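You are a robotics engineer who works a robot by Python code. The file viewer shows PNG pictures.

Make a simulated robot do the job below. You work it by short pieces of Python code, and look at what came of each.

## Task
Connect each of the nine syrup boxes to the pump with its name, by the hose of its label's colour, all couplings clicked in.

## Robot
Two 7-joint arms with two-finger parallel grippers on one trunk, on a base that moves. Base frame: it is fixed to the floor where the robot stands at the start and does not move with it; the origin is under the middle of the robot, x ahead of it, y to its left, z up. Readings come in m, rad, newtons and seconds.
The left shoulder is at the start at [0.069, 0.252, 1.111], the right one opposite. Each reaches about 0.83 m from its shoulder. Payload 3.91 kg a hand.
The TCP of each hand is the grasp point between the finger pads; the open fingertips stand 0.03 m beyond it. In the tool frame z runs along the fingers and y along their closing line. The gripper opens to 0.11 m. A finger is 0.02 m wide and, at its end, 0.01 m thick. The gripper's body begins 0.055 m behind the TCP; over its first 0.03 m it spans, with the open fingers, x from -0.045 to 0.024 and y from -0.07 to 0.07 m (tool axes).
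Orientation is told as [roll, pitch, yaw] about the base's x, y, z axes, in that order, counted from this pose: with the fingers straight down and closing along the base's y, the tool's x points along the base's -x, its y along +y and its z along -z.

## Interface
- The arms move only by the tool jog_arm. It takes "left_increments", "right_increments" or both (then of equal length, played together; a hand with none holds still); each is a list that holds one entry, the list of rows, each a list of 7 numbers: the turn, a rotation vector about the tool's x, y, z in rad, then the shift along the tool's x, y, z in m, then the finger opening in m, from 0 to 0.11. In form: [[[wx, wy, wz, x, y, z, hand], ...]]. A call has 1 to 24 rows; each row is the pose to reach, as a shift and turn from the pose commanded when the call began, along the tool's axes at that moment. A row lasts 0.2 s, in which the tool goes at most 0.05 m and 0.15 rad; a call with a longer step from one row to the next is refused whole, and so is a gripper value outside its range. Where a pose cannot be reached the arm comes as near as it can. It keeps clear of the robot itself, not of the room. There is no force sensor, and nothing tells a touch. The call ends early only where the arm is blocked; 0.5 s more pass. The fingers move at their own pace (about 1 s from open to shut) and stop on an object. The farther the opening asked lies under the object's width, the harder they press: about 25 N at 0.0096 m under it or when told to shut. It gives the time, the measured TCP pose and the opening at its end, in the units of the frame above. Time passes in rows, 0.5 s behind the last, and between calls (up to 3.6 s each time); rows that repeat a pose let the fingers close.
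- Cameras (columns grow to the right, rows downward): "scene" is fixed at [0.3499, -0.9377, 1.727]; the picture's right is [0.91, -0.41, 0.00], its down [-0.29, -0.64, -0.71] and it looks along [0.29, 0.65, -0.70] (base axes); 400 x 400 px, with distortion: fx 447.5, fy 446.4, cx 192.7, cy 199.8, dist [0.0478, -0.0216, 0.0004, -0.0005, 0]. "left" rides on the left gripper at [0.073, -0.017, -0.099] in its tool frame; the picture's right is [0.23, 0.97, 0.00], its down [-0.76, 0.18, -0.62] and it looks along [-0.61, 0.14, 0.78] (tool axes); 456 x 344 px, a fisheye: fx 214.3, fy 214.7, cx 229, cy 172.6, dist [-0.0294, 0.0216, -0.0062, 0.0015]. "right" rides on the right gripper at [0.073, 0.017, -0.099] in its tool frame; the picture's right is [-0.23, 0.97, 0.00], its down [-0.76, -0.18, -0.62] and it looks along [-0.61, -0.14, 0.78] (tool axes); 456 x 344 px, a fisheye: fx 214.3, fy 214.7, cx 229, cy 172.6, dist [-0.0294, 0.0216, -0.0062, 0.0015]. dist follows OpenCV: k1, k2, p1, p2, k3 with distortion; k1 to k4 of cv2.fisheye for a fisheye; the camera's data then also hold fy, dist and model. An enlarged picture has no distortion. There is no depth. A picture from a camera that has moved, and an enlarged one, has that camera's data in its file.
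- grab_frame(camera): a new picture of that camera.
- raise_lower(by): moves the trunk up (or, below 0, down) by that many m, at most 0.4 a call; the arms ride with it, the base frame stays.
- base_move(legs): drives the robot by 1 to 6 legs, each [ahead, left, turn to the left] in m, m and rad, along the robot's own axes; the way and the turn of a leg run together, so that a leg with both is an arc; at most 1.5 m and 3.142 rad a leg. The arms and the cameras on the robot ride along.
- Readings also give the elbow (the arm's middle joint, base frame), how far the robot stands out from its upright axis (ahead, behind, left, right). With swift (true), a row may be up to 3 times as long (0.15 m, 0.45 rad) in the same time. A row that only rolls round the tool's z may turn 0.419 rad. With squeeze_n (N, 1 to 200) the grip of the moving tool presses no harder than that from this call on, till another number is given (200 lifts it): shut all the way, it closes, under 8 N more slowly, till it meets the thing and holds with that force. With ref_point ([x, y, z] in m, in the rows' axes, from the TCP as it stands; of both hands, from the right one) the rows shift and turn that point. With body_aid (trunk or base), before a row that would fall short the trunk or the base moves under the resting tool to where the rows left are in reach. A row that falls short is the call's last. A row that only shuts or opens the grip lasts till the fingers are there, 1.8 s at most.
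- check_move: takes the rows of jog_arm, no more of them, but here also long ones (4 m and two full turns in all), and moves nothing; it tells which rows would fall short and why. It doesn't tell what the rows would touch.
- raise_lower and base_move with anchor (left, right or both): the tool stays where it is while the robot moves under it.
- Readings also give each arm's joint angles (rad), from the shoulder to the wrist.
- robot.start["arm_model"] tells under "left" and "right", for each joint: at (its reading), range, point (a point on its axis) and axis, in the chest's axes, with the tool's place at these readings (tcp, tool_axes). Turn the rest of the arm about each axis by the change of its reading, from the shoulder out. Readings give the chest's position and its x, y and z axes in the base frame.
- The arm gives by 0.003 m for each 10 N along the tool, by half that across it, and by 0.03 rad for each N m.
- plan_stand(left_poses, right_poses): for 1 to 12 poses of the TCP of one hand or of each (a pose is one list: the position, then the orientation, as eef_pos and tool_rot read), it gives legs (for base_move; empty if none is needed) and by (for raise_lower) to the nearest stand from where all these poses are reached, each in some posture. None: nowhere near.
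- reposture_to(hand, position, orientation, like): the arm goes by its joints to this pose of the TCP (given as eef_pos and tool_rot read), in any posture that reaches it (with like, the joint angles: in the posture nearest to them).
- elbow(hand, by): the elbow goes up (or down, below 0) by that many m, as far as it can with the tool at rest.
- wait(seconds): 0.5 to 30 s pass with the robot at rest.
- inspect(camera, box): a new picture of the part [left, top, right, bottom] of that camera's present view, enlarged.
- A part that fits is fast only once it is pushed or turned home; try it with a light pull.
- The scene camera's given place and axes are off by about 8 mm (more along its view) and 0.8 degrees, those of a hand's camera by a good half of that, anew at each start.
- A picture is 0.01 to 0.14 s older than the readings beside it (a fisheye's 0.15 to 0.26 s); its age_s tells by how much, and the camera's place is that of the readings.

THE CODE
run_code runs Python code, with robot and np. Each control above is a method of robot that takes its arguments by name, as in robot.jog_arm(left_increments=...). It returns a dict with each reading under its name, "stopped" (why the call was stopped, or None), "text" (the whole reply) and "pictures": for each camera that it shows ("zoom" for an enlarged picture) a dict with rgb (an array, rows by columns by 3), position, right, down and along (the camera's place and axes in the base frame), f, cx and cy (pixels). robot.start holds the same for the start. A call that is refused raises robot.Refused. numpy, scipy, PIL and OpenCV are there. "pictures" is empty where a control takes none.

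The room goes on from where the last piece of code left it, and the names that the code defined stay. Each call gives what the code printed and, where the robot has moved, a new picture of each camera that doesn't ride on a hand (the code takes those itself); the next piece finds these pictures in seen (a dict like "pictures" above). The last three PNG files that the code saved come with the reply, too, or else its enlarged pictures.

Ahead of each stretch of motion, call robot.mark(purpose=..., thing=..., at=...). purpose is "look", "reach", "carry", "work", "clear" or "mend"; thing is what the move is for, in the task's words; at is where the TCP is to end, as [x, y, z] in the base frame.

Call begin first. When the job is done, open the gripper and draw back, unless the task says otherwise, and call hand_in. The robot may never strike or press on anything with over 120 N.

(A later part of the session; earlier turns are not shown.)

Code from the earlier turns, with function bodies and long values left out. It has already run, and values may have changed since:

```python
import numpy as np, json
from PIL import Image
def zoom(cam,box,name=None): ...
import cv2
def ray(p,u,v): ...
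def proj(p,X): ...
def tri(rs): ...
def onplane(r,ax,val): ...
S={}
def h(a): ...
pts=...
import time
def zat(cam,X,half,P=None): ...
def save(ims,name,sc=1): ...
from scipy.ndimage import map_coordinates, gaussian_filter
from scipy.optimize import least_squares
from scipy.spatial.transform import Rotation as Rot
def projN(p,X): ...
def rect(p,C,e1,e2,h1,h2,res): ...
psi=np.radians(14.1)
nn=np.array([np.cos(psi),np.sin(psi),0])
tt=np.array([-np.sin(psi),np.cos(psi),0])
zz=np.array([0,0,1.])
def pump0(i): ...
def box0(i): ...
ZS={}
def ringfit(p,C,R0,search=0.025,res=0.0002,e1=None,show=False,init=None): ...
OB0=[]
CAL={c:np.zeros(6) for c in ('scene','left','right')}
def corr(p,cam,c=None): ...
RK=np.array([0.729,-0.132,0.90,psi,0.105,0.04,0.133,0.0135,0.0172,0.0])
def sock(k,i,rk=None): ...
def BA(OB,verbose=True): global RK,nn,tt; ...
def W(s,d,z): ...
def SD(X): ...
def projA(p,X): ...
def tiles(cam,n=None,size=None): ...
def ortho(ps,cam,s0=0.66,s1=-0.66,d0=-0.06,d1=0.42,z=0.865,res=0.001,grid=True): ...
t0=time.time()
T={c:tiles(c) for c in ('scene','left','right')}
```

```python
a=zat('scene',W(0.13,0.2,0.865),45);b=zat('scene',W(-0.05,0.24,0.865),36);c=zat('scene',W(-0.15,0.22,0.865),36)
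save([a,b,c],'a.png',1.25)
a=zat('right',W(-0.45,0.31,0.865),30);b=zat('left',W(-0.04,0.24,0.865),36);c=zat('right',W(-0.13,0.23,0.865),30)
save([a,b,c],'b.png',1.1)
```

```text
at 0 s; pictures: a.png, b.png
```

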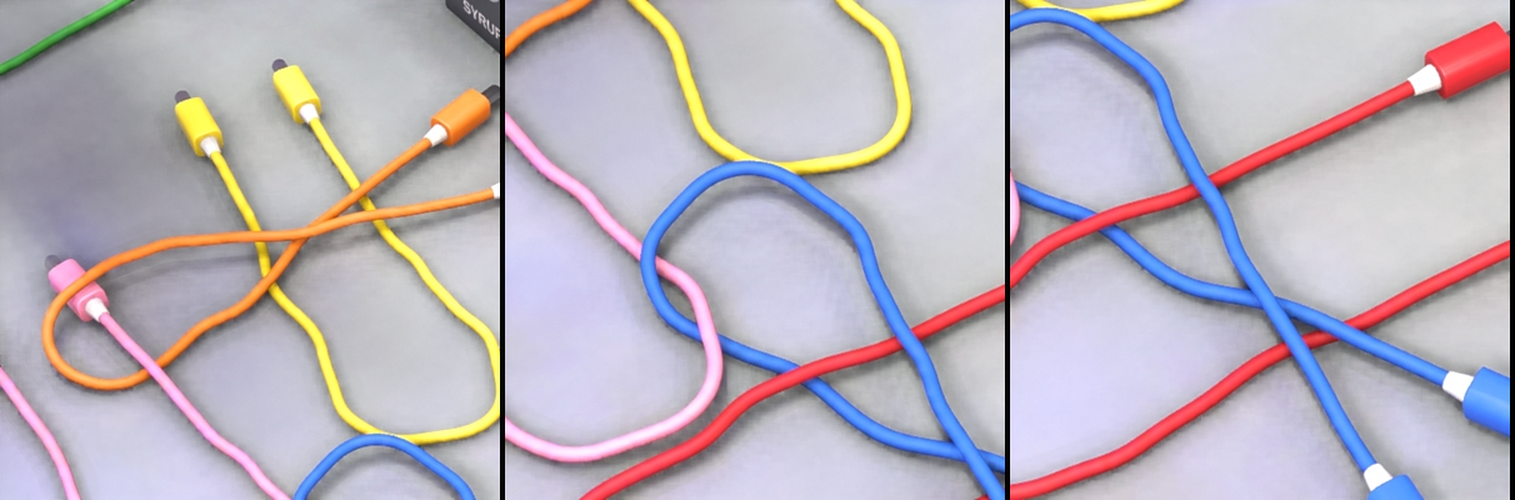

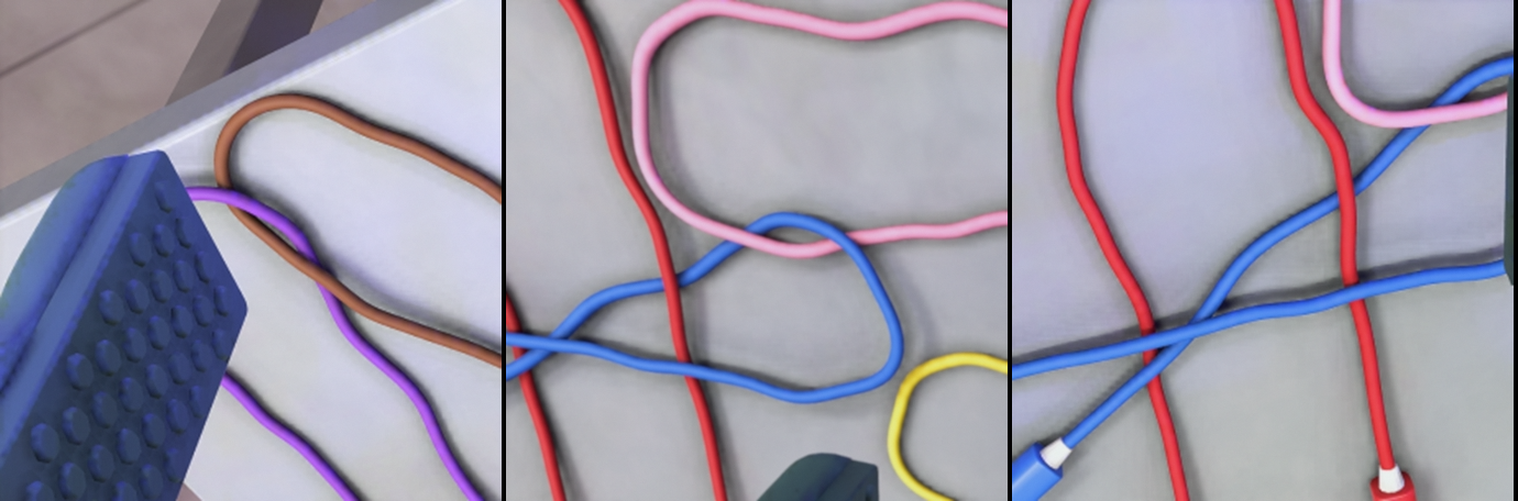

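```python
R0=np.diag([-1.,1,-1])
def rotm(rpy): return Rot.from_euler('xyz',rpy).as_matrix()@R0
def rpy(R): return Rot.from_matrix(R@R0.T).as_euler('xyz')
AM=robot.start['arm_model']
def fk(hand,q,chest):
    m=AM[hand];R=np.eye(3);t=np.zeros(3);P=[];A=[]
    for j in range(7):
        a=R@np.array(m['axis'][j]);p=R@np.array(m['point'][j])+t;P.append(p);A.append(a)
        Rj=Rot.from_rotvec(a/np.linalg.norm(a)*(q[j]-m['at'][j])).as_matrix()
        R=Rj@R;t=Rj@(t-p)+p
    tcp=R@np.array(m['tcp'])+t;Rt=R@np.array(m['tool_axes']).T
    cp,cR=chest
    return cp+cR@tcp,cR@Rt,(cR@np.array(P).T).T+cp,(cR@np.array(A).T).T
def chest_of(r): return np.array(r['chest position']),np.array(r['chest axes']).T
ST=dict(robot.start)
for hd in ('left','right'):
    p,R,P,A=fk(hd,ST[hd+'_joint angles'],chest_of(ST));print(p,rpy(R),P[3],P[5])
TH=np.radians(30)
def Rg(yaw,th=TH,roll=0):
    # yaw: direction of the plug, from the rack normal, left positive
    return Rot.from_euler('z',RK[3]+yaw).as_matrix()@Rot.from_euler('x',roll).as_matrix()@Rot.from_euler('y',-th).as_matrix()@R0
print(Rg(0))
def row(p0,Ra,p,R,g):
    return list(Rot.from_matrix(Ra.T@R).as_rotvec())+list(Ra.T@(p-p0))+[g]
p0=np.array(ST['left_eef_pos']);Ra=rotm(ST['left_tool_rot'])
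r=robot.check_move(left_increments=[[row(p0,Ra,W(0.10,0.06,0.95),Rg(0),0.04),row(p0,Ra,W(0.42,0.03,0.93),Rg(0),0.04)]])
print({k:v for k,v in r.items() if k!='pictures'})
r=robot.plan_stand(left_poses=[list(W(0.42,0.03,0.93))+list(rpy(Rg(0))),list(W(-0.1,0.0,1.06))+list(rpy(Rg(0)))],right_poses=[list(W(-0.42,0.0,1.06))+list(rpy(Rg(0)))])
print({k:v for k,v in r.items() if k!='pictures'})
a=zoom('left',[150,0,330,60]);b=zoom('right',[200,0,400,70]);c=zoom('scene',[0,250,150,400]);save([a,b,c],'a.png')
```

```text
[ 0.4315 -0.0289  1.211 ] [-0.0004 -0.0011 -0.0003] [0.3508 0.2482 1.2914] [ 0.4313 -0.0289  1.401 ]
[ 0.2991 -0.398   1.2662] [0.0001 0.0013 0.0001] [ 0.0599 -0.5217  1.3057] [ 0.2993 -0.398   1.4562]
[[-0.8403 -0.2419  0.4851]
 [-0.2095  0.9703  0.121 ]
 [-0.5     0.     -0.866 ]]
{'stopped': None, 'text': 'every row is in reach', 'every row is in reach': ''}
{'stopped': None, 'text': 'legs: [[0.225, -0.15, 0.0]]\nby: 0.0', 'legs': [[0.225, -0.15, 0.0]], 'by': 0.0}
at 0 s; pictures: scene, a.png
```

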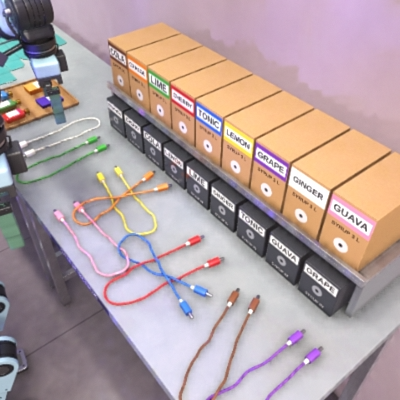

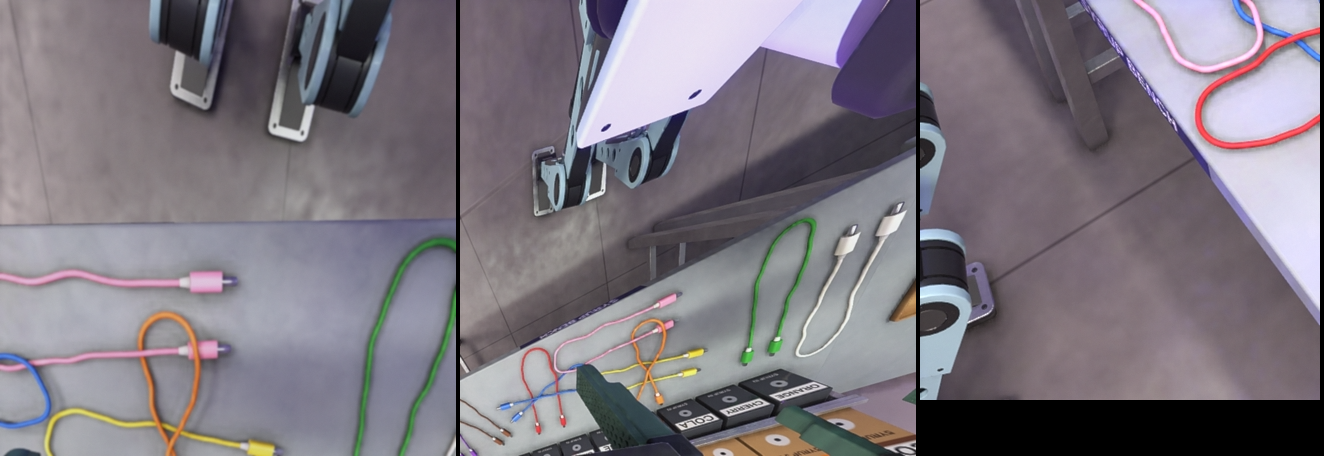

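```python
sc=corr(S['scene'],'scene')
for uv in [(68,303),(52,286)]:
    X=onplane(ray(sc,*uv),2,0.0);print('leg foot',X,SD(X))
rc=corr(S['right'],'right')
for uv in [(358,56),(198,120),(190,90),(372,52)]:
    X=onplane(ray(rc,*uv),2,0.0);print('floor',X,SD(X))
# knees
X,e=tri([ray(corr(a,'left'),345,112),ray(corr(b,'right'),180,185)]);print('left knee',X,e)
X,e=tri([ray(corr(a,'left'),185,62),ray(corr(b,'right'),112,208)]);print('right knee',X,e)
X=onplane(ray(corr(a,'left'),288,140),2,0.02);print('toe',X)
print('origin',SD([0,0,0]))
def ik(hand,p,R,chest,q0,it=60,wn=0.0,qref=None):
    q=np.array(q0,float);rg=np.array(AM[hand]['range']);lo,hi=rg[:,0]+0.03,rg[:,1]-0.03
    for _ in range(it):
        t,Rt,P,A=fk(hand,q,chest)
        e=np.r_[p-t,0.3*Rot.from_matrix(R@Rt.T).as_rotvec()]
        if np.linalg.norm(e)<2e-4: break
        J=np.vstack([np.cross(A,t-P).T,0.3*A.T])
        free=np.ones(7,bool)
        for k in range(3):
            Jf=J*free;dq=Jf.T@np.linalg.solve(Jf@Jf.T+1e-4*np.eye(6),e)
            bad=((q+dq<lo)|(q+dq>hi))&free&((q<=lo+1e-6)|(q>=hi-1e-6))
            if not bad.any():break
            free&=~bad
        dq*=min(1,0.3/np.abs(dq).max());q=np.clip(q+dq,lo,hi)
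    return q,np.linalg.norm(e),P
ch=chest_of(ST)
for hd,tg in [('left',[(0.10,0.06,0.89,0),(0.42,0.03,0.93,0),(0.315,0,1.06,0),(0.24,0.16,0.89,90),(0.476,0.27,0.89,180),(0.176,0.327,0.89,90),(0.4,0.2,0.89,-90)]),('right',[(0.10,0.06,0.89,0),(0.0,0.03,0.93,0),(0.176,0.327,0.89,90),(0.176,0.2,0.89,-90)])]:
    for s_,d_,z_,y_ in tg:
        q=np.array(ST[hd+'_joint angles']);pa=np.array(ST[hd+'_eef_pos'])
        for f in np.linspace(0.1,1,10):
            q,e,P=ik(hd,pa+(W(s_,d_,z_)-pa)*f,Rg((np.radians(y_)+RK[3])*f-RK[3],TH*f),ch,q)
        print(hd,s_,d_,z_,y_,np.round(q,2),round(e,4),'elbow',SD(P[3]))
```

```text
leg foot [0.3055 0.3169 0.    ] [0.531  0.3045 0.    ]
leg foot [0.2595 0.4377 0.    ] [0.6594 0.32   0.    ]
floor [0.4932 0.4644 0.    ] [0.6287 0.0867 0.    ]
floor [ 0.7777 -0.7339  0.    ] [-0.6028  0.1006  0.    ]
floor [ 0.5512 -0.7213  0.    ] [-0.5357  0.3174  0.    ]
floor [0.4642 0.5912 0.    ] [0.7587 0.0843 0.    ]
left knee [0.1226 0.1479 0.3572] [np.float64(0.01220861767542329), np.float64(0.012208617675423443)]
right knee [ 0.144  -0.109   0.4476] [np.float64(0.0007948102625377801), np.float64(0.0007948102625377557)]
toe [0.0937 0.117  0.02  ]
origin [0.2974 0.6777 0.    ]
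left 0.1 0.06 0.89 0 [ 2.16 -0.11 -1.92  1.06 -1.86  1.23 -1.62] 0.0 elbow [0.3855 0.2462 1.1282]
left 0.42 0.03 0.93 0 [ 2.22  0.86 -1.8   1.84 -2.03  1.27 -1.82] 0.0 elbow [0.6939 0.2607 1.1371]
left 0.315 0 1.06 0 [ 2.4   0.51 -1.71  1.48 -1.79  1.43 -1.92] 0.0 elbow [0.5898 0.2336 1.2023]
left 0.24 0.16 0.89 90 [ 2.29  0.   -2.08  1.29 -1.28  1.68 -0.16] 0.0 elbow [0.422  0.2363 1.1673]
left 0.476 0.27 0.89 180 [ 2.57  0.93 -2.38  2.06 -0.98  1.31  1.05] 0.0 elbow [0.7247 0.293  1.1942]
left 0.176 0.327 0.89 90 [ 2.41 -0.25 -2.06  1.54 -1.04  1.55  0.24] 0.0 elbow [0.3489 0.2802 1.2005]
left 0.4 0.2 0.89 -90 [ 2.67  0.89 -2.54  2.31 -1.83  0.48 -2.97] 0.0547 elbow [0.7193 0.2963 1.2145]
right 0.1 0.06 0.89 0 [-1.12  2.54  1.48  1.75 -2.1   1.03 -2.11] 0.0825 elbow [-0.1928  0.4292  1.0915]
right 0.0 0.03 0.93 0 [-0.92  2.54  1.28  1.5  -1.81  0.93 -2.33] 0.0558 elbow [-0.1928  0.4288  1.0967]
right 0.176 0.327 0.89 90 [-0.8   2.54  1.05  2.38 -1.9   0.62 -2.97] 0.06 elbow [-0.1941  0.4374  1.1715]
right 0.176 0.2 0.89 -90 [-1.12  2.54  1.65  2.11 -1.82  1.98 -0.39] 0.195 elbow [-0.1929  0.4288  1.0965]
at 0 s; pictures: none, as the robot has not moved
```

```python
def orth1(cam,s,d,z=0.8675,half=0.04,res=0.0002,hp=30,P=None):
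    p=zat(cam,W(s,d,z),hp,P=None if P is None else P);q=corr(p,cam)
    im=rect(q,W(s,d,z),-tt,-nn,half,half,res).copy()
    n=im.shape[0];c=n//2
    for k in range(-int(half/0.01),int(half/0.01)+1):
        for l in range(-int(half/0.01),int(half/0.01)+1):
            cv2.drawMarker(im,(c+int(round(k*0.01/res)),c+int(round(l*0.01/res))),(0,255,255) if k or l else (255,0,0),cv2.MARKER_CROSS,5,1)
    return im
save([orth1('left',0.176,0.327),orth1('right',0.176,0.327),orth1('scene',0.176,0.327,hp=33)],'a.png')
save([orth1('left',0.10,0.045),orth1('scene',0.10,0.045,hp=33),orth1('right',-0.342,0.113)],'b.png')
```

```text
at 0 s; pictures: a.png, b.png
```

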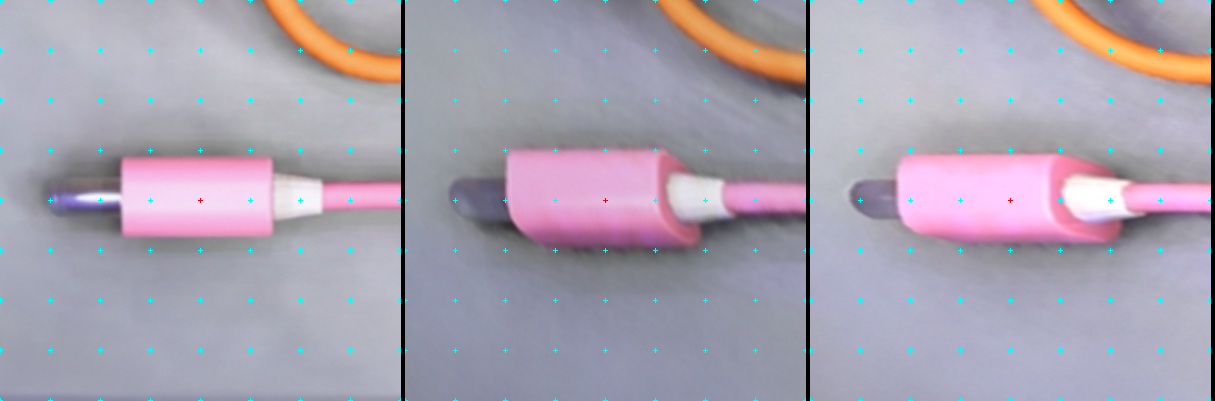

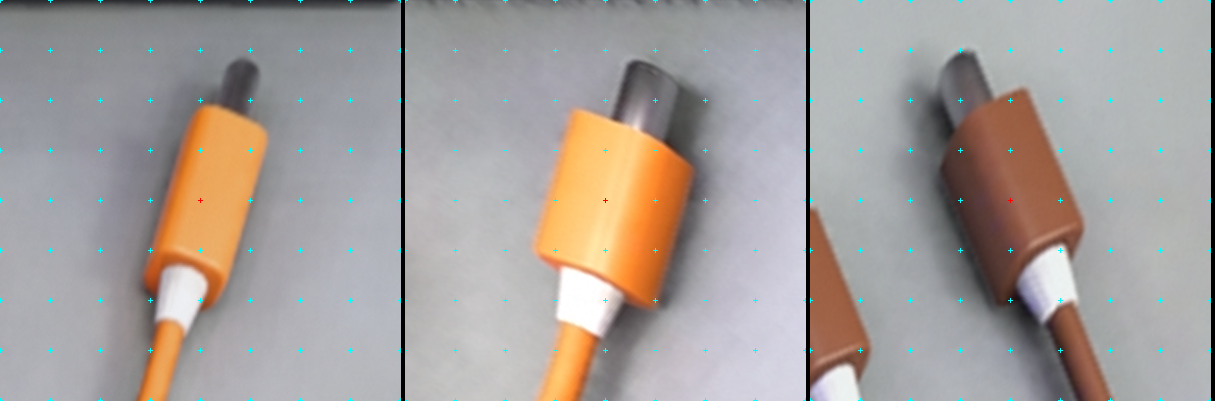

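```python
a=zoom('scene',[10,30,80,100]);b=zoom('scene',[25,65,95,135]);c=zoom('scene',[0,120,66,186]);d=zoom('scene',[0,186,66,252])
save([a,b,c,d],'a.png')
pL=np.array(ST['left_eef_pos'])
def tl(X): return R0.T@(X-pL)
for nm,uv,y in [('dark lower',(67.8,69.8),-0.02),('dark upper',(65,56),-0.02),('dark far',(62,49.5),0.02),('tip L',(56,124),-0.055),('tip R',(65.5,121.5),-0.055),('body',(62.5,83),-0.04),('cam',(8,58),-0.03),('cam2',(4,67),-0.04)]:
    X=onplane(ray(sc,*uv),1,pL[1]+y);print(nm,tl(X))
a=zoom('left',[95,95,171,171]);b=zoom('left',[275,130,351,206]);save([a,b],'b.png',1.4)
```

```text
dark lower [-0.0387 -0.02   -0.0656]
dark upper [-0.0391 -0.02   -0.0955]
dark far [-0.0412  0.02   -0.0912]
tip L [ 0.014  -0.055   0.0311]
tip R [-0.0063 -0.055   0.0304]
body [-0.0201 -0.04   -0.0501]
cam [ 0.0663 -0.03   -0.1168]
cam2 [ 0.0781 -0.04   -0.1057]
at 0 s; pictures: a.png, b.png
```

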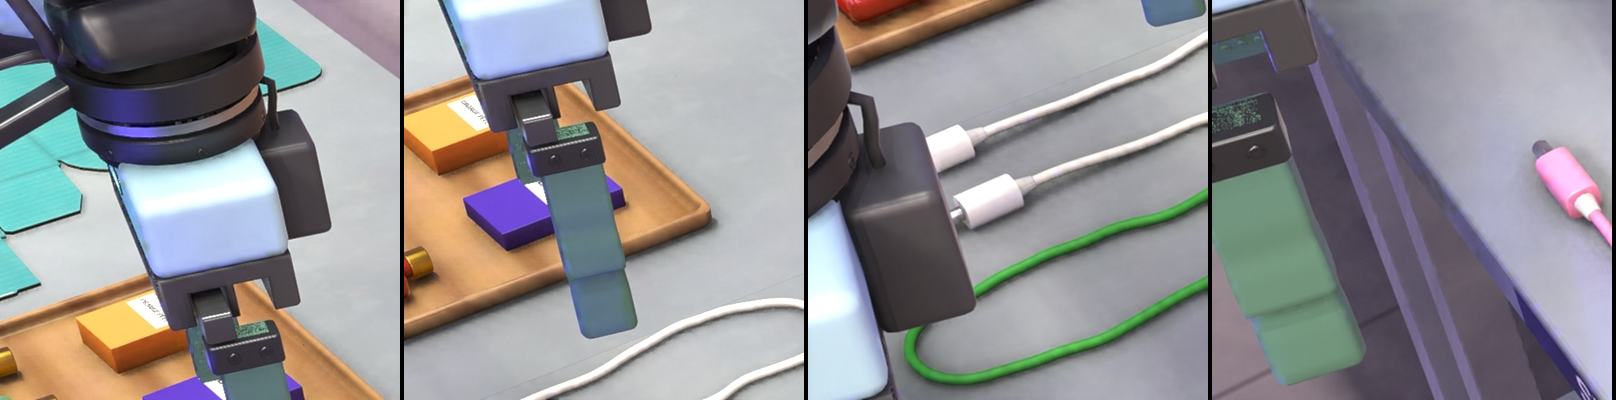

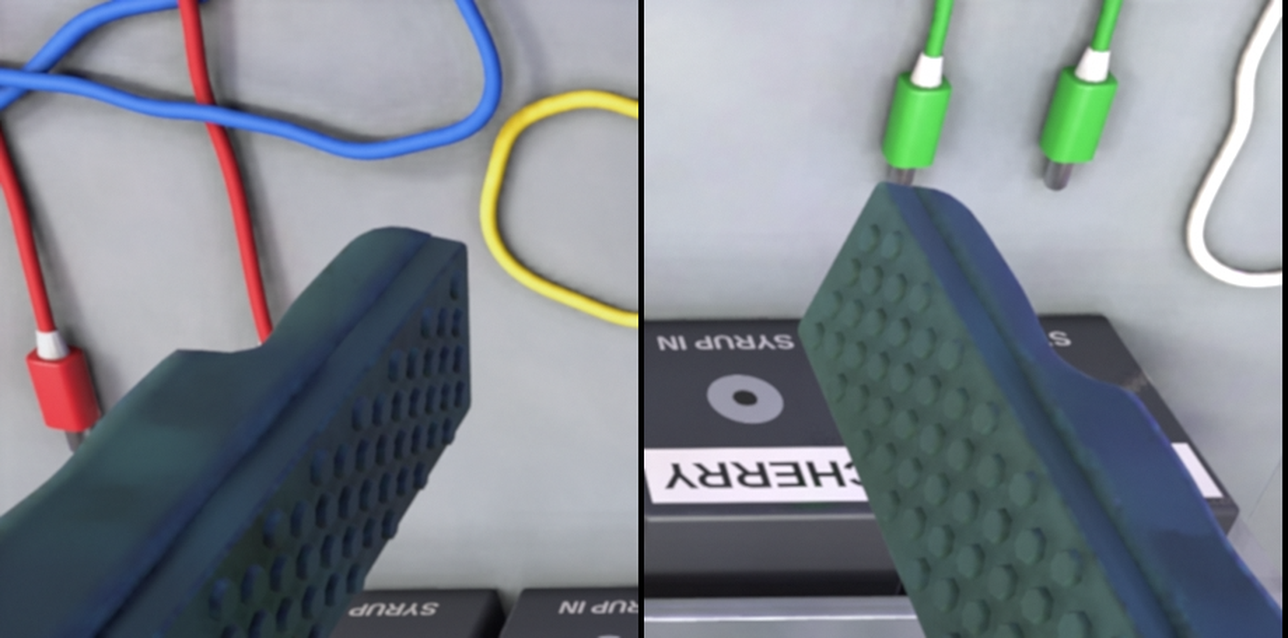

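```python
def tool_cam(p,pos,R):
    q=dict(p);q['position']=R.T@(p['position']-pos)
    for k in('right','down','along'): q[k]=R.T@p[k]
    return q
RL=rotm(ST['left_tool_rot'])
for p,uv,y in [(a,(466/1.4,243/1.4),-0.055),(a,(470/1.4,405/1.4),-0.055),(b,(238/1.4,182/1.4),0.055),(b,(155/1.4,328/1.4),0.055)]:
    for cc in (np.zeros(6),CAL['left']):
        q=tool_cam(corr(p,'left',cc),pL,RL);print(onplane(ray(q,*uv),1,y),onplane(ray(q,*uv),2,0.03),end=' | ')
    print()
print(tool_cam(a,pL,RL)['position'],tool_cam(a,pL,RL)['along'],tool_cam(a,pL,RL)['right'])
pR=np.array(ST['right_eef_pos']);RR=rotm(ST['right_tool_rot'])
q=tool_cam(S['right'],pR,RR);print(q['position'],q['along'],q['right'])
c=zoom('right',[110,130,186,206]);d=zoom('right',[285,95,361,171]);save([c,d],'a.png',1.4)
```

```text
[ 0.0174 -0.055   0.0162] [ 0.0104 -0.0595  0.03  ] | [ 0.0155 -0.055   0.0184] [ 0.0096 -0.0587  0.03  ] | 
[-0.0002 -0.055   0.0162] [-0.0092 -0.0595  0.03  ] | [-0.0023 -0.055   0.0185] [-0.0098 -0.0586  0.03  ] | 
[0.0113 0.055  0.0286] [0.0106 0.0558 0.03  ] | [0.0105 0.055  0.0284] [0.0098 0.0559 0.03  ] | 
[-0.0083  0.055   0.0291] [-0.0089  0.0555  0.03  ] | [-0.0089  0.055   0.0289] [-0.0097  0.0557  0.03  ] | 
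[ 0.0748 -0.0179 -0.0985] [-0.6066  0.1414  0.7824] [0.2273 0.9738 0.0003]
[ 0.0727  0.0173 -0.0999] [-0.6071 -0.1416  0.7818] [-0.2274  0.9738 -0.0002]
at 0 s; pictures: a.png
```

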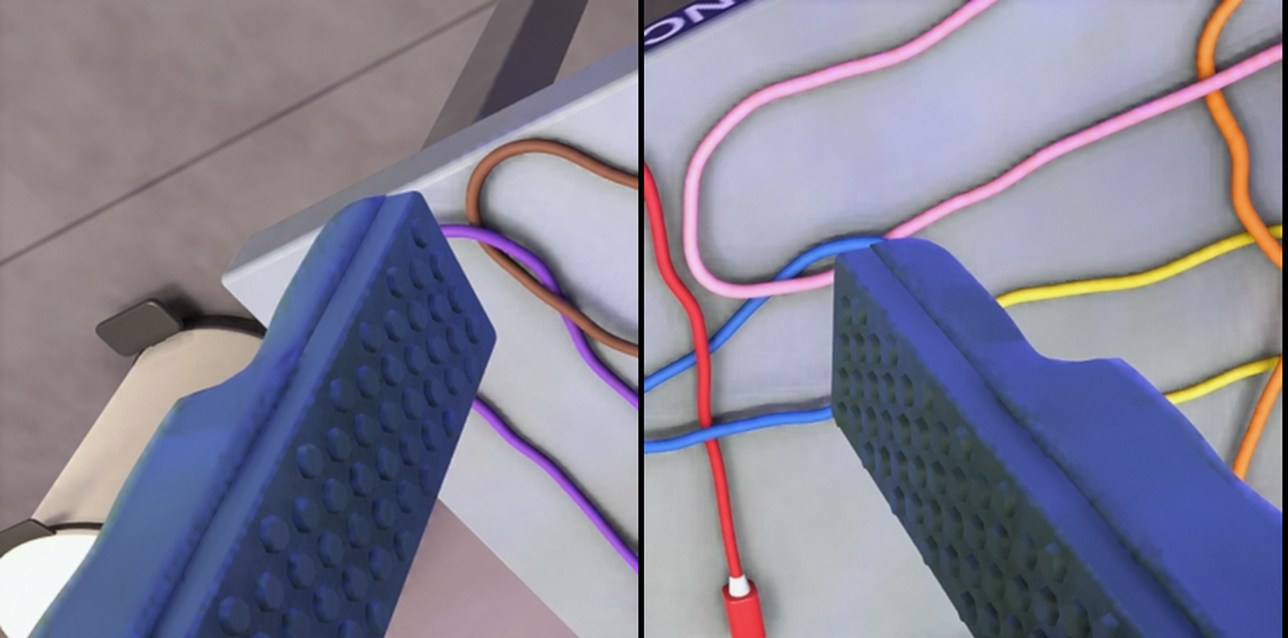

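```python
from scipy.spatial import ConvexHull
DIM=dict(L=0.030,Wd=0.016,H=0.016,r=0.004,pl=0.015,pr=0.00375,b=0.0006)
def plug_pts(D=None):
    D=D or DIM;body=[]
    for x,ins in [(-D['L']/2,D['b']),(-D['L']/2+D['b'],0),(D['L']/2-D['b'],0),(D['L']/2,D['b'])]:
        for k,(sy,sz) in enumerate([(1,1),(-1,1),(-1,-1),(1,-1)]):
            for a_ in np.linspace(0,np.pi/2,7)+k*np.pi/2:
                body.append([x,sy*(D['Wd']/2-D['r'])+(D['r']-ins)*np.cos(a_),sz*(D['H']/2-D['r'])+(D['r']-ins)*np.sin(a_)])
    an=np.linspace(0,2*np.pi,24,endpoint=False)
    pin=[[x,r_*np.cos(a_),r_*np.sin(a_)] for x,r_ in [(D['L']/2,D['pr']),(D['L']/2+D['pl']-0.0006,D['pr']),(D['L']/2+D['pl'],D['pr']-0.0006)] for a_ in an]
    rel=[[x,r_*np.cos(a_),r_*np.sin(a_)] for x,r_ in [(-D['L']/2,0.0048),(-D['L']/2-0.010,0.0034),(-D['L']/2-0.025,0.003)] for a_ in an]
    return np.array(body),np.array(pin),np.array(rel)
def Rp(yaw,pitch=0,roll=0):  # plug axes (x = pin) in base; yaw from rack normal, pitch up positive
    return Rot.from_euler('ZYX',[RK[3]+yaw,-pitch,roll]).as_matrix()
def hull(p,X):
    uv=projN(p,X);return ConvexHull(uv).vertices,uv
def inside(poly,q,m=0):
    poly=poly.astype(np.float32)
    return np.array([cv2.pointPolygonTest(poly,(float(a),float(b)),True)>-m for a,b in q],bool)
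def sil_samples(p,C,R,occ=(),usepin=True,step=4,D=None):
    parts=plug_pts(D);hs=[hull(p,C+P_@R.T) for P_ in parts];out=[]
    campl=R.T@(p['position']-C)
    for k in ([0,1] if usepin else [0]):
        v,uv=hs[k];cen=uv[v].mean(0)
        for i0,i1 in zip(v,np.roll(v,-1)):
            e=uv[i1]-uv[i0];ln=np.linalg.norm(e)
            if ln<1e-6: continue
            nrm=np.array([e[1],-e[0]])/ln
            if nrm@(uv[i0]-cen)<0:nrm=-nrm
            m=max(1,int(round(ln/step)))
            for f in (np.arange(m)+0.5)/m: out.append((k,i0,i1,f,nrm,uv[i0]+f*e,min(1,ln/m/step)))
    Q=np.array([o[5] for o in out]);kk=np.array([o[0] for o in out]);ok=np.ones(len(out),bool)
    ok&=~(inside(hs[2][1][hs[2][0]],Q,3))
    ok&=~((kk==1)&inside(hs[0][1][hs[0][0]],Q,3))
    if campl[0]>0.015: ok&=~((kk==0)&inside(hs[1][1][hs[1][0]],Q,3))
    for o in occ: ok&=~inside(o,Q,4)
    H,Wd=p['rgb'].shape[:2];ok&=(Q[:,0]>5)&(Q[:,0]<Wd-5)&(Q[:,1]>5)&(Q[:,1]<H-5)
    return [o for o,g in zip(out,ok) if g]
def edges(p,sm,rng):
    if 'lab' not in p:
        lab=cv2.cvtColor(p['rgb'].astype(np.float32)/255,cv2.COLOR_RGB2Lab);lab[...,0]*=0.7
        p['lab']=gaussian_filter(lab,(1,1,0))
    Q=np.array([o[5] for o in sm]);N=np.array([o[4] for o in sm]);ro=np.arange(-rng,rng+.01,0.5)
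    pr=0
    for tshift in(-1.5,0,1.5):
        xs=Q[:,0,None]+N[:,0,None]*ro-N[:,1,None]*tshift;ys=Q[:,1,None]+N[:,1,None]*ro+N[:,0,None]*tshift
        pr=pr+np.stack([map_coordinates(p['lab'][...,c],[ys,xs],order=1,mode='nearest') for c in range(3)],-1)/3
    g=np.linalg.norm(np.gradient(pr,axis=1),axis=2);gw=g*np.exp(-0.5*(ro/rng)**2)
    k=gw.argmax(1);st=g[np.arange(len(k)),k]
    w=np.clip(g-0.6*st[:,None],0,None)*(np.abs(ro[None]-ro[k][:,None])<3);rk=(w*ro).sum(1)/(w.sum(1)+1e-9)
    return Q+N*rk[:,None],N,np.clip(st/1.2,0,1)*np.array([o[6] for o in sm])**.5
def plugfit(ps,C,ypr,sigC=(0.01,0.01,0.01),sigA=(0.2,0.02,0.02),occs=None,rngs=(16,10,6,4,3),dims=(),usepin=True,base=None):
    # ps: corrected pinhole pictures
    x0=np.r_[C,ypr,[DIM[k] for k in dims]];x=x0.copy();sg=np.r_[sigC,sigA,[0.002]*len(dims)]
    RP=(lambda a:Rp(*a)) if base is None else (lambda a:base@Rot.from_euler('ZYX',[a[0],-a[1],a[2]]).as_matrix())
    def DD(x): D=dict(DIM);D.update({k:v for k,v in zip(dims,x[6:])});return D
    for rng in rngs:
        dat=[]
        for j,p in enumerate(ps):
            sm=sil_samples(p,x[:3],RP(x[3:6]),occs[j] if occs else (),usepin,D=DD(x))
            if len(sm)<3: continue
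            E,N,w=edges(p,sm,rng);dat.append((p,np.array([o[:4] for o in sm]),E,N,w))
        def f(x):
            b_,p_,_=plug_pts(DD(x));al=np.vstack([b_,p_]);R=RP(x[3:6]);r=[]
            for p,sm,E,N,w in dat:
                off=(sm[:,0]*len(b_)).astype(int);X=al[off+sm[:,1].astype(int)]*(1-sm[:,3:4])+al[off+sm[:,2].astype(int)]*sm[:,3:4]
                r.append(((projN(p,x[:3]+X@R.T)-E)*N).sum(1)*w/max(1,rng/4))
            pr=(x-x0)/sg
            return np.r_[np.concatenate(r),np.repeat(pr/3,36)]
        s=least_squares(f,x,loss='cauchy',f_scale=1.0,x_scale=sg);x=s.x
    res=s.fun[:-36*len(x)]
    return dict(C=x[:3],ypr=x[3:6],R=RP(x[3:6]),D=DD(x),med=float(np.median(np.abs(res))),n=len(res))
def overlay(p,C,R,D=None,occ=(),sc=1):
    im=p['rgb'].copy() if sc==1 else cv2.resize(p['rgb'],None,fx=sc,fy=sc,interpolation=cv2.INTER_CUBIC)
    for P_,col in zip(plug_pts(D)[:2],[(0,255,255),(255,255,0)]):
        v,uv=hull(p,C+P_@R.T);cv2.polylines(im,[(((uv[v]+.5)*sc-.5)*16).astype(np.int32)],True,col,1,cv2.LINE_AA,4)
    for o in occ: cv2.polylines(im,[(((o+.5)*sc-.5)*16).astype(np.int32)],True,(255,0,255),1,cv2.LINE_AA,4)
    return im
rows=[]
for (s_,d_,y_),cams in [((0.176,0.326,90),['left','right','scene']),((0.099,0.044,-13),['left','scene']),((-0.342,0.113,24),['right','scene']),((0.365,0.091,3),['left','right','scene'])]:
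    X=W(s_,d_,0.8675);ps=[corr(zat(c,X,33 if c=='scene' else 20),c) for c in cams]
    for p in ps:
        f=plugfit([p],X,[np.radians(y_),0,0],sigC=(0.01,0.01,0.0005),dims=('L','Wd','H','r','pl','pr'))
        print(SD(f['C']),np.degrees(f['ypr']).round(1),{k:round(v*1e3,1) for k,v in f['D'].items()},round(f['med'],2))
        rows.append(overlay(p,f['C'],f['R'],f['D']))
rows=[cv2.resize(r[r.shape[0]//2-150:r.shape[0]//2+150,r.shape[1]//2-150:r.shape[1]//2+150],(300,300)) for r in rows]
Image.fromarray(np.vstack([np.hstack(rows[:5]),np.hstack(rows[5:])])).save('a.png')
```

```text
[0.1766 0.3263 0.8675] [90.3  0.2 -0.1] {'L': np.float64(29.7), 'Wd': np.float64(15.6), 'H': np.float64(16.0), 'r': np.float64(4.0), 'pl': np.float64(15.0), 'pr': np.float64(0.8), 'b': 0.6} 0.1
[0.1763 0.3266 0.8675] [90.2 -0.  -0.1] {'L': np.float64(30.0), 'Wd': np.float64(15.7), 'H': np.float64(15.4), 'r': np.float64(4.7), 'pl': np.float64(14.1), 'pr': np.float64(3.6), 'b': 0.6} 0.07
[0.1761 0.3266 0.8675] [90.3 -0.1 -0.1] {'L': np.float64(29.9), 'Wd': np.float64(15.4), 'H': np.float64(15.9), 'r': np.float64(4.4), 'pl': np.float64(14.0), 'pr': np.float64(3.6), 'b': 0.6} 0.09
[0.0988 0.0469 0.8675] [-15.7  -0.    0.2] {'L': np.float64(30.0), 'Wd': np.float64(15.7), 'H': np.float64(15.6), 'r': np.float64(5.2), 'pl': np.float64(14.5), 'pr': np.float64(2.8), 'b': 0.6} 0.37
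[0.0984 0.0467 0.8675] [-16.2  -0.1   0. ] {'L': np.float64(29.4), 'Wd': np.float64(15.6), 'H': np.float64(15.6), 'r': np.float64(4.6), 'pl': np.float64(14.4), 'pr': np.float64(3.8), 'b': 0.6} 0.09
[-0.3416  0.1134  0.8675] [21.6 -0.1  0.1] {'L': np.float64(29.1), 'Wd': np.float64(16.1), 'H': np.float64(16.6), 'r': np.float64(4.0), 'pl': np.float64(14.6), 'pr': np.float64(3.8), 'b': 0.6} 0.35
[-0.3428  0.1126  0.8675] [22.9 -0.   0.1] {'L': np.float64(30.1), 'Wd': np.float64(14.4), 'H': np.float64(15.4), 'r': np.float64(4.2), 'pl': np.float64(14.6), 'pr': np.float64(3.0), 'b': 0.6} 0.26
[0.3654 0.091  0.8675] [ 1.1 -0.   0. ] {'L': np.float64(29.8), 'Wd': np.float64(15.5), 'H': np.float64(15.4), 'r': np.float64(4.6), 'pl': np.float64(15.3), 'pr': np.float64(3.8), 'b': 0.6} 0.11
[0.3652 0.0913 0.8675] [ 1.6 -0.2  0. ] {'L': np.float64(29.8), 'Wd': np.float64(15.7), 'H': np.float64(15.6), 'r': np.float64(4.7), 'pl': np.float64(13.9), 'pr': np.float64(3.8), 'b': 0.6} 0.1
[0.3648 0.0911 0.8675] [ 1.8 -0.1 -0. ] {'L': np.float64(29.5), 'Wd': np.float64(15.6), 'H': np.float64(15.5), 'r': np.float64(4.6), 'pl': np.float64(14.3), 'pr': np.float64(3.7), 'b': 0.6} 0.07
at 0 s; pictures: a.png
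```

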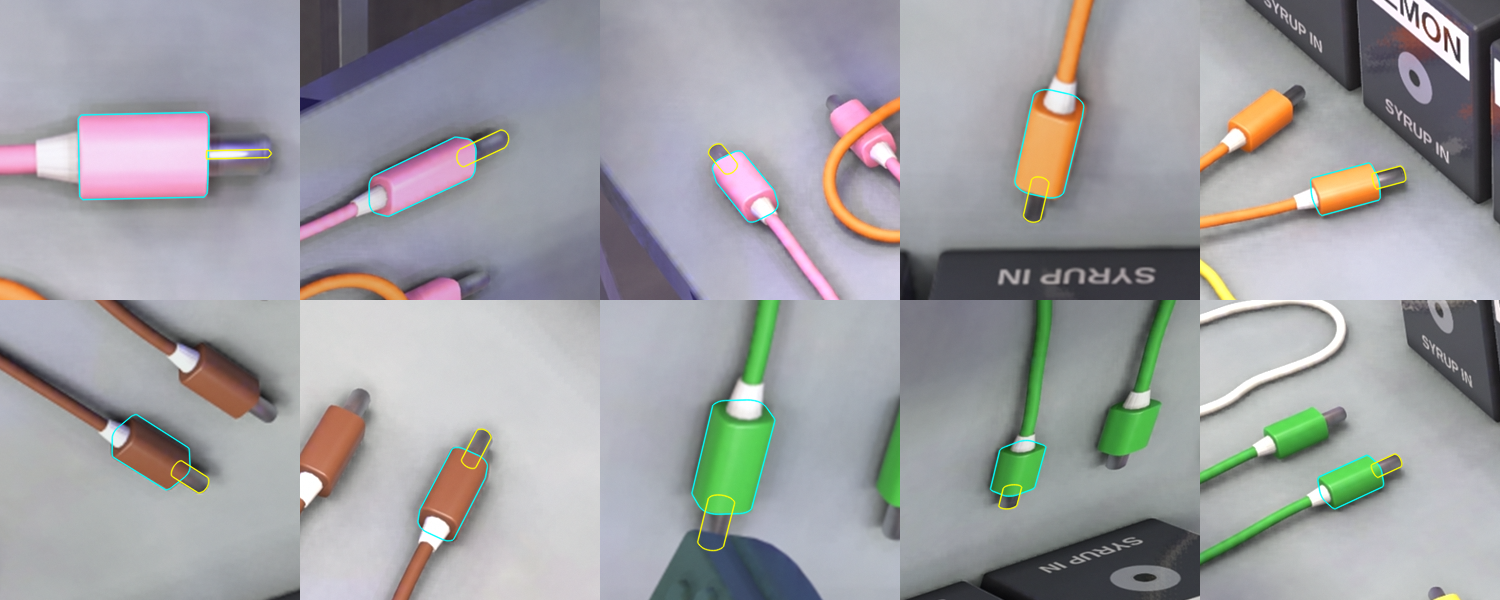

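```python
DIM.update(L=0.0299,Wd=0.0157,H=0.0157,r=0.0046,pl=0.0143,pr=0.00375)
TH=np.radians(25)
def Rg(yaw,th=TH,roll=0):
    return Rot.from_euler('z',RK[3]+yaw).as_matrix()@Rot.from_euler('x',roll).as_matrix()@Rot.from_euler('y',-th).as_matrix()@R0
CMD={hd:[np.array(ST[hd+'_eef_pos']),rotm(ST[hd+'_tool_rot']),0.11] for hd in('left','right')}
LOG=[]
def meas(hd): return np.array(ST[hd+'_eef_pos']),rotm(ST[hd+'_tool_rot'])
def upd(r):
    for k,v in r.items():
        if k not in('pictures','text'): ST[k]=v
def rep(hd):
    p,R=meas(hd);c=CMD[hd]
    e=p-c[0]
    print(hd,'t %.1f'%ST['clock'],'sdz',SD(p),'err(s,fwd,z) mm',np.round(np.array([e@tt,e@nn,e[2]])*1e3,1),'rot err',np.round(Rot.from_matrix(R@c[1].T).as_rotvec(),3),'grip',ST[hd+'_grip_width'],'q',np.round(ST[hd+'_joint angles'],2),'elbow',np.round(SD(ST[hd+'_elbow']),3),'stopped',ST['stopped'])
def path(hd,wps,v=0.04,w=0.13,rad=0.06,ease=1.5,start=None):
    # wps: list of (pos,R,grip); rounded corners, eased ends
    K=[tuple(start or CMD[hd])]+[tuple(x) for x in wps]
    def lerp(a,b,f): return (a[0]+(b[0]-a[0])*f,a[1]@Rot.from_rotvec(Rot.from_matrix(a[1].T@b[1]).as_rotvec()*f).as_matrix(),a[2]+(b[2]-a[2])*f)
    ln=[max(np.linalg.norm(b[0]-a[0]),1e-6) for a,b in zip(K,K[1:])];D=[];cur=K[0]
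    for i in range(1,len(K)):
        if i<len(K)-1:
            r_=K[i][3] if len(K[i])>3 else rad
            fa=min(r_/ln[i-1],0.5 if i>1 else 0.8);fb=min(r_/ln[i],0.5 if i<len(K)-2 else 0.8)
            A=lerp(K[i],K[i-1],fa);B=lerp(K[i],K[i+1],fb)
            D+=[lerp(cur,A,f) for f in np.linspace(0,1,25)[:-1]]
            D+=[lerp(lerp(A,K[i],f),lerp(K[i],B,f),f) for f in np.linspace(0,1,25)[:-1]];cur=B
        else: D+=[lerp(cur,K[i],f) for f in np.linspace(0,1,40)]
    c=np.r_[0,np.cumsum([max(np.linalg.norm(b[0]-a[0])/v,np.linalg.norm(Rot.from_matrix(a[1].T@b[1]).as_rotvec())/w,1e-9) for a,b in zip(D,D[1:])])]
    n=max(1,int(np.ceil(c[-1]+(ease if c[-1]>1 else 0))))
    while True:
        tm=np.arange(n)+0.5;sp=np.minimum(1,np.minimum(tm,n-tm)/max(ease,1e-6));u=np.cumsum(sp)/sp.sum()*c[-1]
        if np.max(np.diff(np.r_[0,u]))<=1.03: break
        n+=1
    out=[]
    for x in u:
        j=min(np.searchsorted(c,x),len(D)-1);j=max(j,1);out.append(lerp(D[j-1],D[j],min(1,(x-c[j-1])/(c[j]-c[j-1]))))
    out[-1]=K[-1][:3]
    return out
def rows_of(hd,P): return [[float(x) for x in row(CMD[hd][0],CMD[hd][1],p,R,g)] for p,R,g in P]
def chk(hd,P):
    idx=np.unique(np.linspace(0,len(P)-1,min(24,len(P))).round().astype(int))
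    r=robot.check_move(**{hd+'_increments':[rows_of(hd,[P[i] for i in idx])]});return r['text']
def play(hd,P,check=True,other=None,quiet=False,**kw):
    od='right' if hd=='left' else 'left'
    if check:
        t=chk(hd,P)
        if 'every row is in reach' not in t: print('NOT MOVED',t);return None
    if other is not None:
        n=max(len(P),len(other));P=P+[P[-1]]*(n-len(P));other=other+[other[-1]]*(n-len(other))
    for i in range(0,len(P),24):
        a={hd+'_increments':[rows_of(hd,P[i:i+24])]}
        if other is not None: a[od+'_increments']=[rows_of(od,other[i:i+24])]
        r=robot.jog_arm(**a,**kw);upd(r);CMD[hd]=list(P[i:i+24][-1][:3])
        if other is not None: CMD[od]=list(other[i:i+24][-1][:3])
        LOG.append((hd,CMD[hd][:],{k:v for k,v in r.items() if k!='pictures'}))
        if r['stopped']: print('STOPPED',r['text']);break
    if not quiet: rep(hd)
    return r
ZT=0.8595
FWD,DWN=0.0115,0.0243
def gpose(C,yaw,up=0.0,back=0.0):
    f=Rp(yaw)[:,0];return C-(FWD+back)*f+(DWN+up)*zz,Rg(yaw)
C=W(0.0986,0.0468,ZT+0.008);yw=np.radians(-16)
p,R=gpose(C,yw,up=0.05,back=0.01)
P=path('left',[(p,R,0.038)]);print(len(P))
robot.mark(purpose='reach',thing='orange hose coupling',at=list(map(float,gpose(C,yw)[0])))
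r=play('left',P);print(r['text'],list(r['pictures']))
S['left']=robot.grab_frame(camera='left')['pictures']['left']
q=tool_cam(S['left'],*meas('left'));print(q['position'],q['along'],q['right'])
save([S['left']],'a.png',2)
```

```text
10
left t 2.5 sdz [0.1025 0.0678 0.9413] err(s,fwd,z) mm [-2.  -0.3 -0.5] rot err [-0.    -0.002 -0.004] grip 0.0376 q [ 2.22  0.01 -1.78  1.16 -1.77  1.25 -1.96] elbow [0.418 0.236 1.147] stopped None
clock: 2.5
left_eef_pos: [0.6389, -0.0416, 0.9413]
left_tool_rot: [0.0, -0.438, -0.039]
left_grip_width: 0.0376
left_joint angles: [2.22, 0.009, -1.78, 1.164, -1.766, 1.25, -1.96]
left_elbow: [0.3992, 0.2242, 1.1467]
right_eef_pos: [0.2982, -0.3988, 1.2656]
right_tool_rot: [0.0, -0.001, 0.0]
right_grip_width: 0.1103
right_joint angles: [0.691, 2.15, 0.538, 1.813, -0.749, 2.016, -2.592]
right_elbow: [0.0613, -0.5242, 1.3056]
left joints allow a turn about the tool's z of: [1.047, -5.411]
trunk travel left (down, up): [-0.375, 0.139]
robot x, y, heading: [0.0013, -0.0014, -0.002]
stands out: [0.661, 0.3, 0.311, 0.602]
chest position: [0.0513, -0.0006, 1.1176]
chest axes: [[0.873, 0.0, -0.4877], [0.0, 1.0, 0.0], [0.4877, 0.0, 0.873]] []
[ 0.0742 -0.0171 -0.0993] [-0.6075  0.1408  0.7816] [0.2268 0.9739 0.0008]
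at 2 s; pictures: scene, a.png
```

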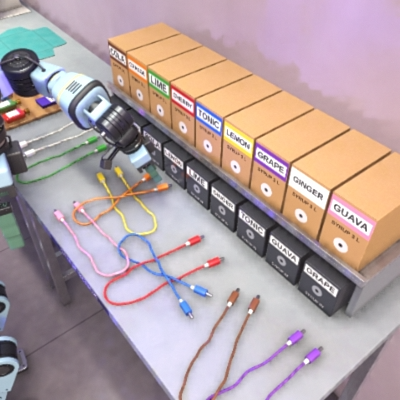

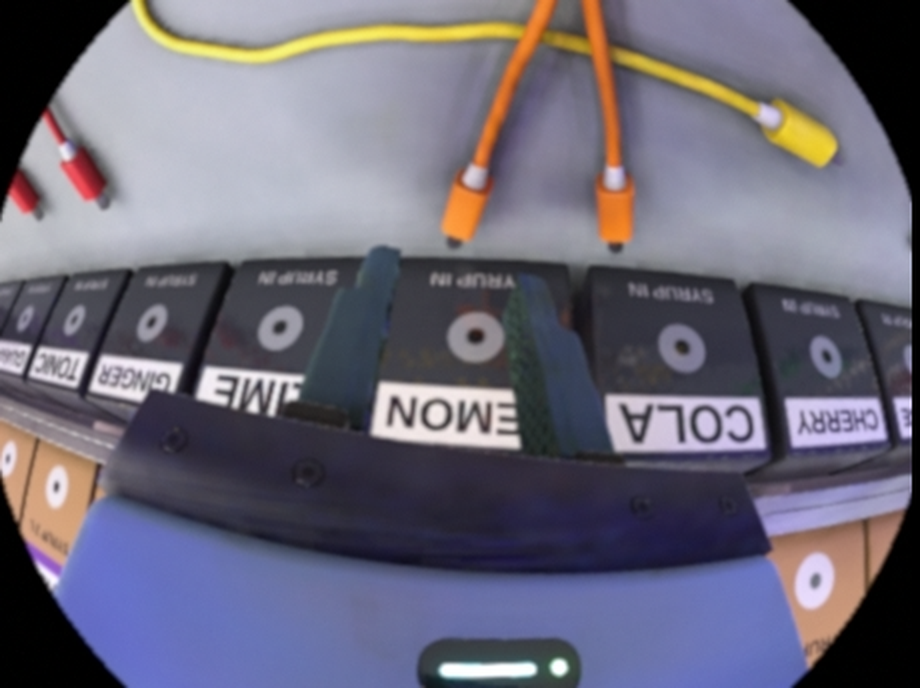

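```python
def strip(p): return {a:v for a,v in p.items() if a not in('rgb','lab')}
def rings(cam,lst=None,show='a.png',search=0.008,maxd=0.55,minn=60):
    S[cam]=robot.grab_frame(camera=cam)['pictures'][cam];base=corr(S[cam],cam);out=[];ims=[]
    for k,i in (lst or [(k,i) for k in 'pb' for i in range(9)]):
        X=sock(k,i);d=X-base['position'];D=np.linalg.norm(d)
        if cam!='scene':
            if lst is None and (D>maxd or d@nn/D<0.33): continue
            if d@base['along']/D<np.cos(np.radians(62)): continue
        u,v=proj(base,X)
        if not(8<u<448 and 8<v<336): continue
        if cam!='scene' and lst is None and v>(205+ (u-70)*0.16 if cam=='left' else 205+(386-u)*0.16) and 70<u<385: continue
        hp=max(20,int(214*0.030/D)) if cam!='scene' else 33
        try: z=zat(cam,X,hp,P=base)
        except Exception as e: print(k,i,e);continue
        zc=corr(z,cam);R0_=RK[7] if k=='p' else RK[8]
        q=ringfit(zc,X,R0_,search=search,show=True)
        good=q['score']>0.55 and q['n']>=minn and abs(q['R']/R0_-1)<0.05
        dd=q['X']-X
        print(cam,k,i,'ds %.1f dz %.1f R %.2f sc %.2f med %.2f n %d D %.2f'%(dd@tt*1e3,dd[2]*1e3,q['R']*1e3,q['score'],q['med']*1e3,q['n'],D),'' if good else 'REJ')
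        ims.append(cv2.resize(q['im'],(180,180)))
        if good: out.append(dict(cam=cam,k=k,i=i,p=strip(z),uv=q['uv'],ang=q['R']/np.linalg.norm(q['X']-zc['position']),t=ST['clock'],sig=0.00015+0.0004*D))
    if show and ims: save(ims,show)
    return out
OB1=rings('left')
a=zoom('left',[160,105,220,165]);b=zoom('left',[235,120,295,180]);save([a,b],'b.png',1.4)
FA,FB=a,b
```

```text
left p 1 ds -6.3 dz -2.1 R 13.00 sc 0.95 med 0.03 n 120 D 0.28 
left p 2 ds -3.7 dz -2.0 R 13.03 sc 0.96 med 0.02 n 120 D 0.22 
left p 3 ds -1.5 dz -2.0 R 13.06 sc 0.96 med 0.02 n 120 D 0.20 
left p 4 ds 0.2 dz -2.0 R 13.12 sc 0.97 med 0.02 n 120 D 0.23 
left p 5 ds 1.3 dz -2.1 R 13.15 sc 0.97 med 0.04 n 120 D 0.30 
left p 6 ds 2.0 dz -2.0 R 13.25 sc 0.96 med 0.07 n 120 D 0.38 
left p 7 ds 2.3 dz -2.0 R 13.32 sc 0.93 med 0.09 n 120 D 0.47 
left b 1 ds -5.6 dz -5.0 R 16.54 sc 0.96 med 0.03 n 120 D 0.29 
left b 5 ds 5.6 dz 287.4 R 304.74 sc 0.29 med 0.06 n 7 D 0.31 REJ
left b 6 ds 1.2 dz -3.7 R 16.83 sc 0.93 med 0.08 n 119 D 0.39
at 2 s; pictures: a.png, b.png
```

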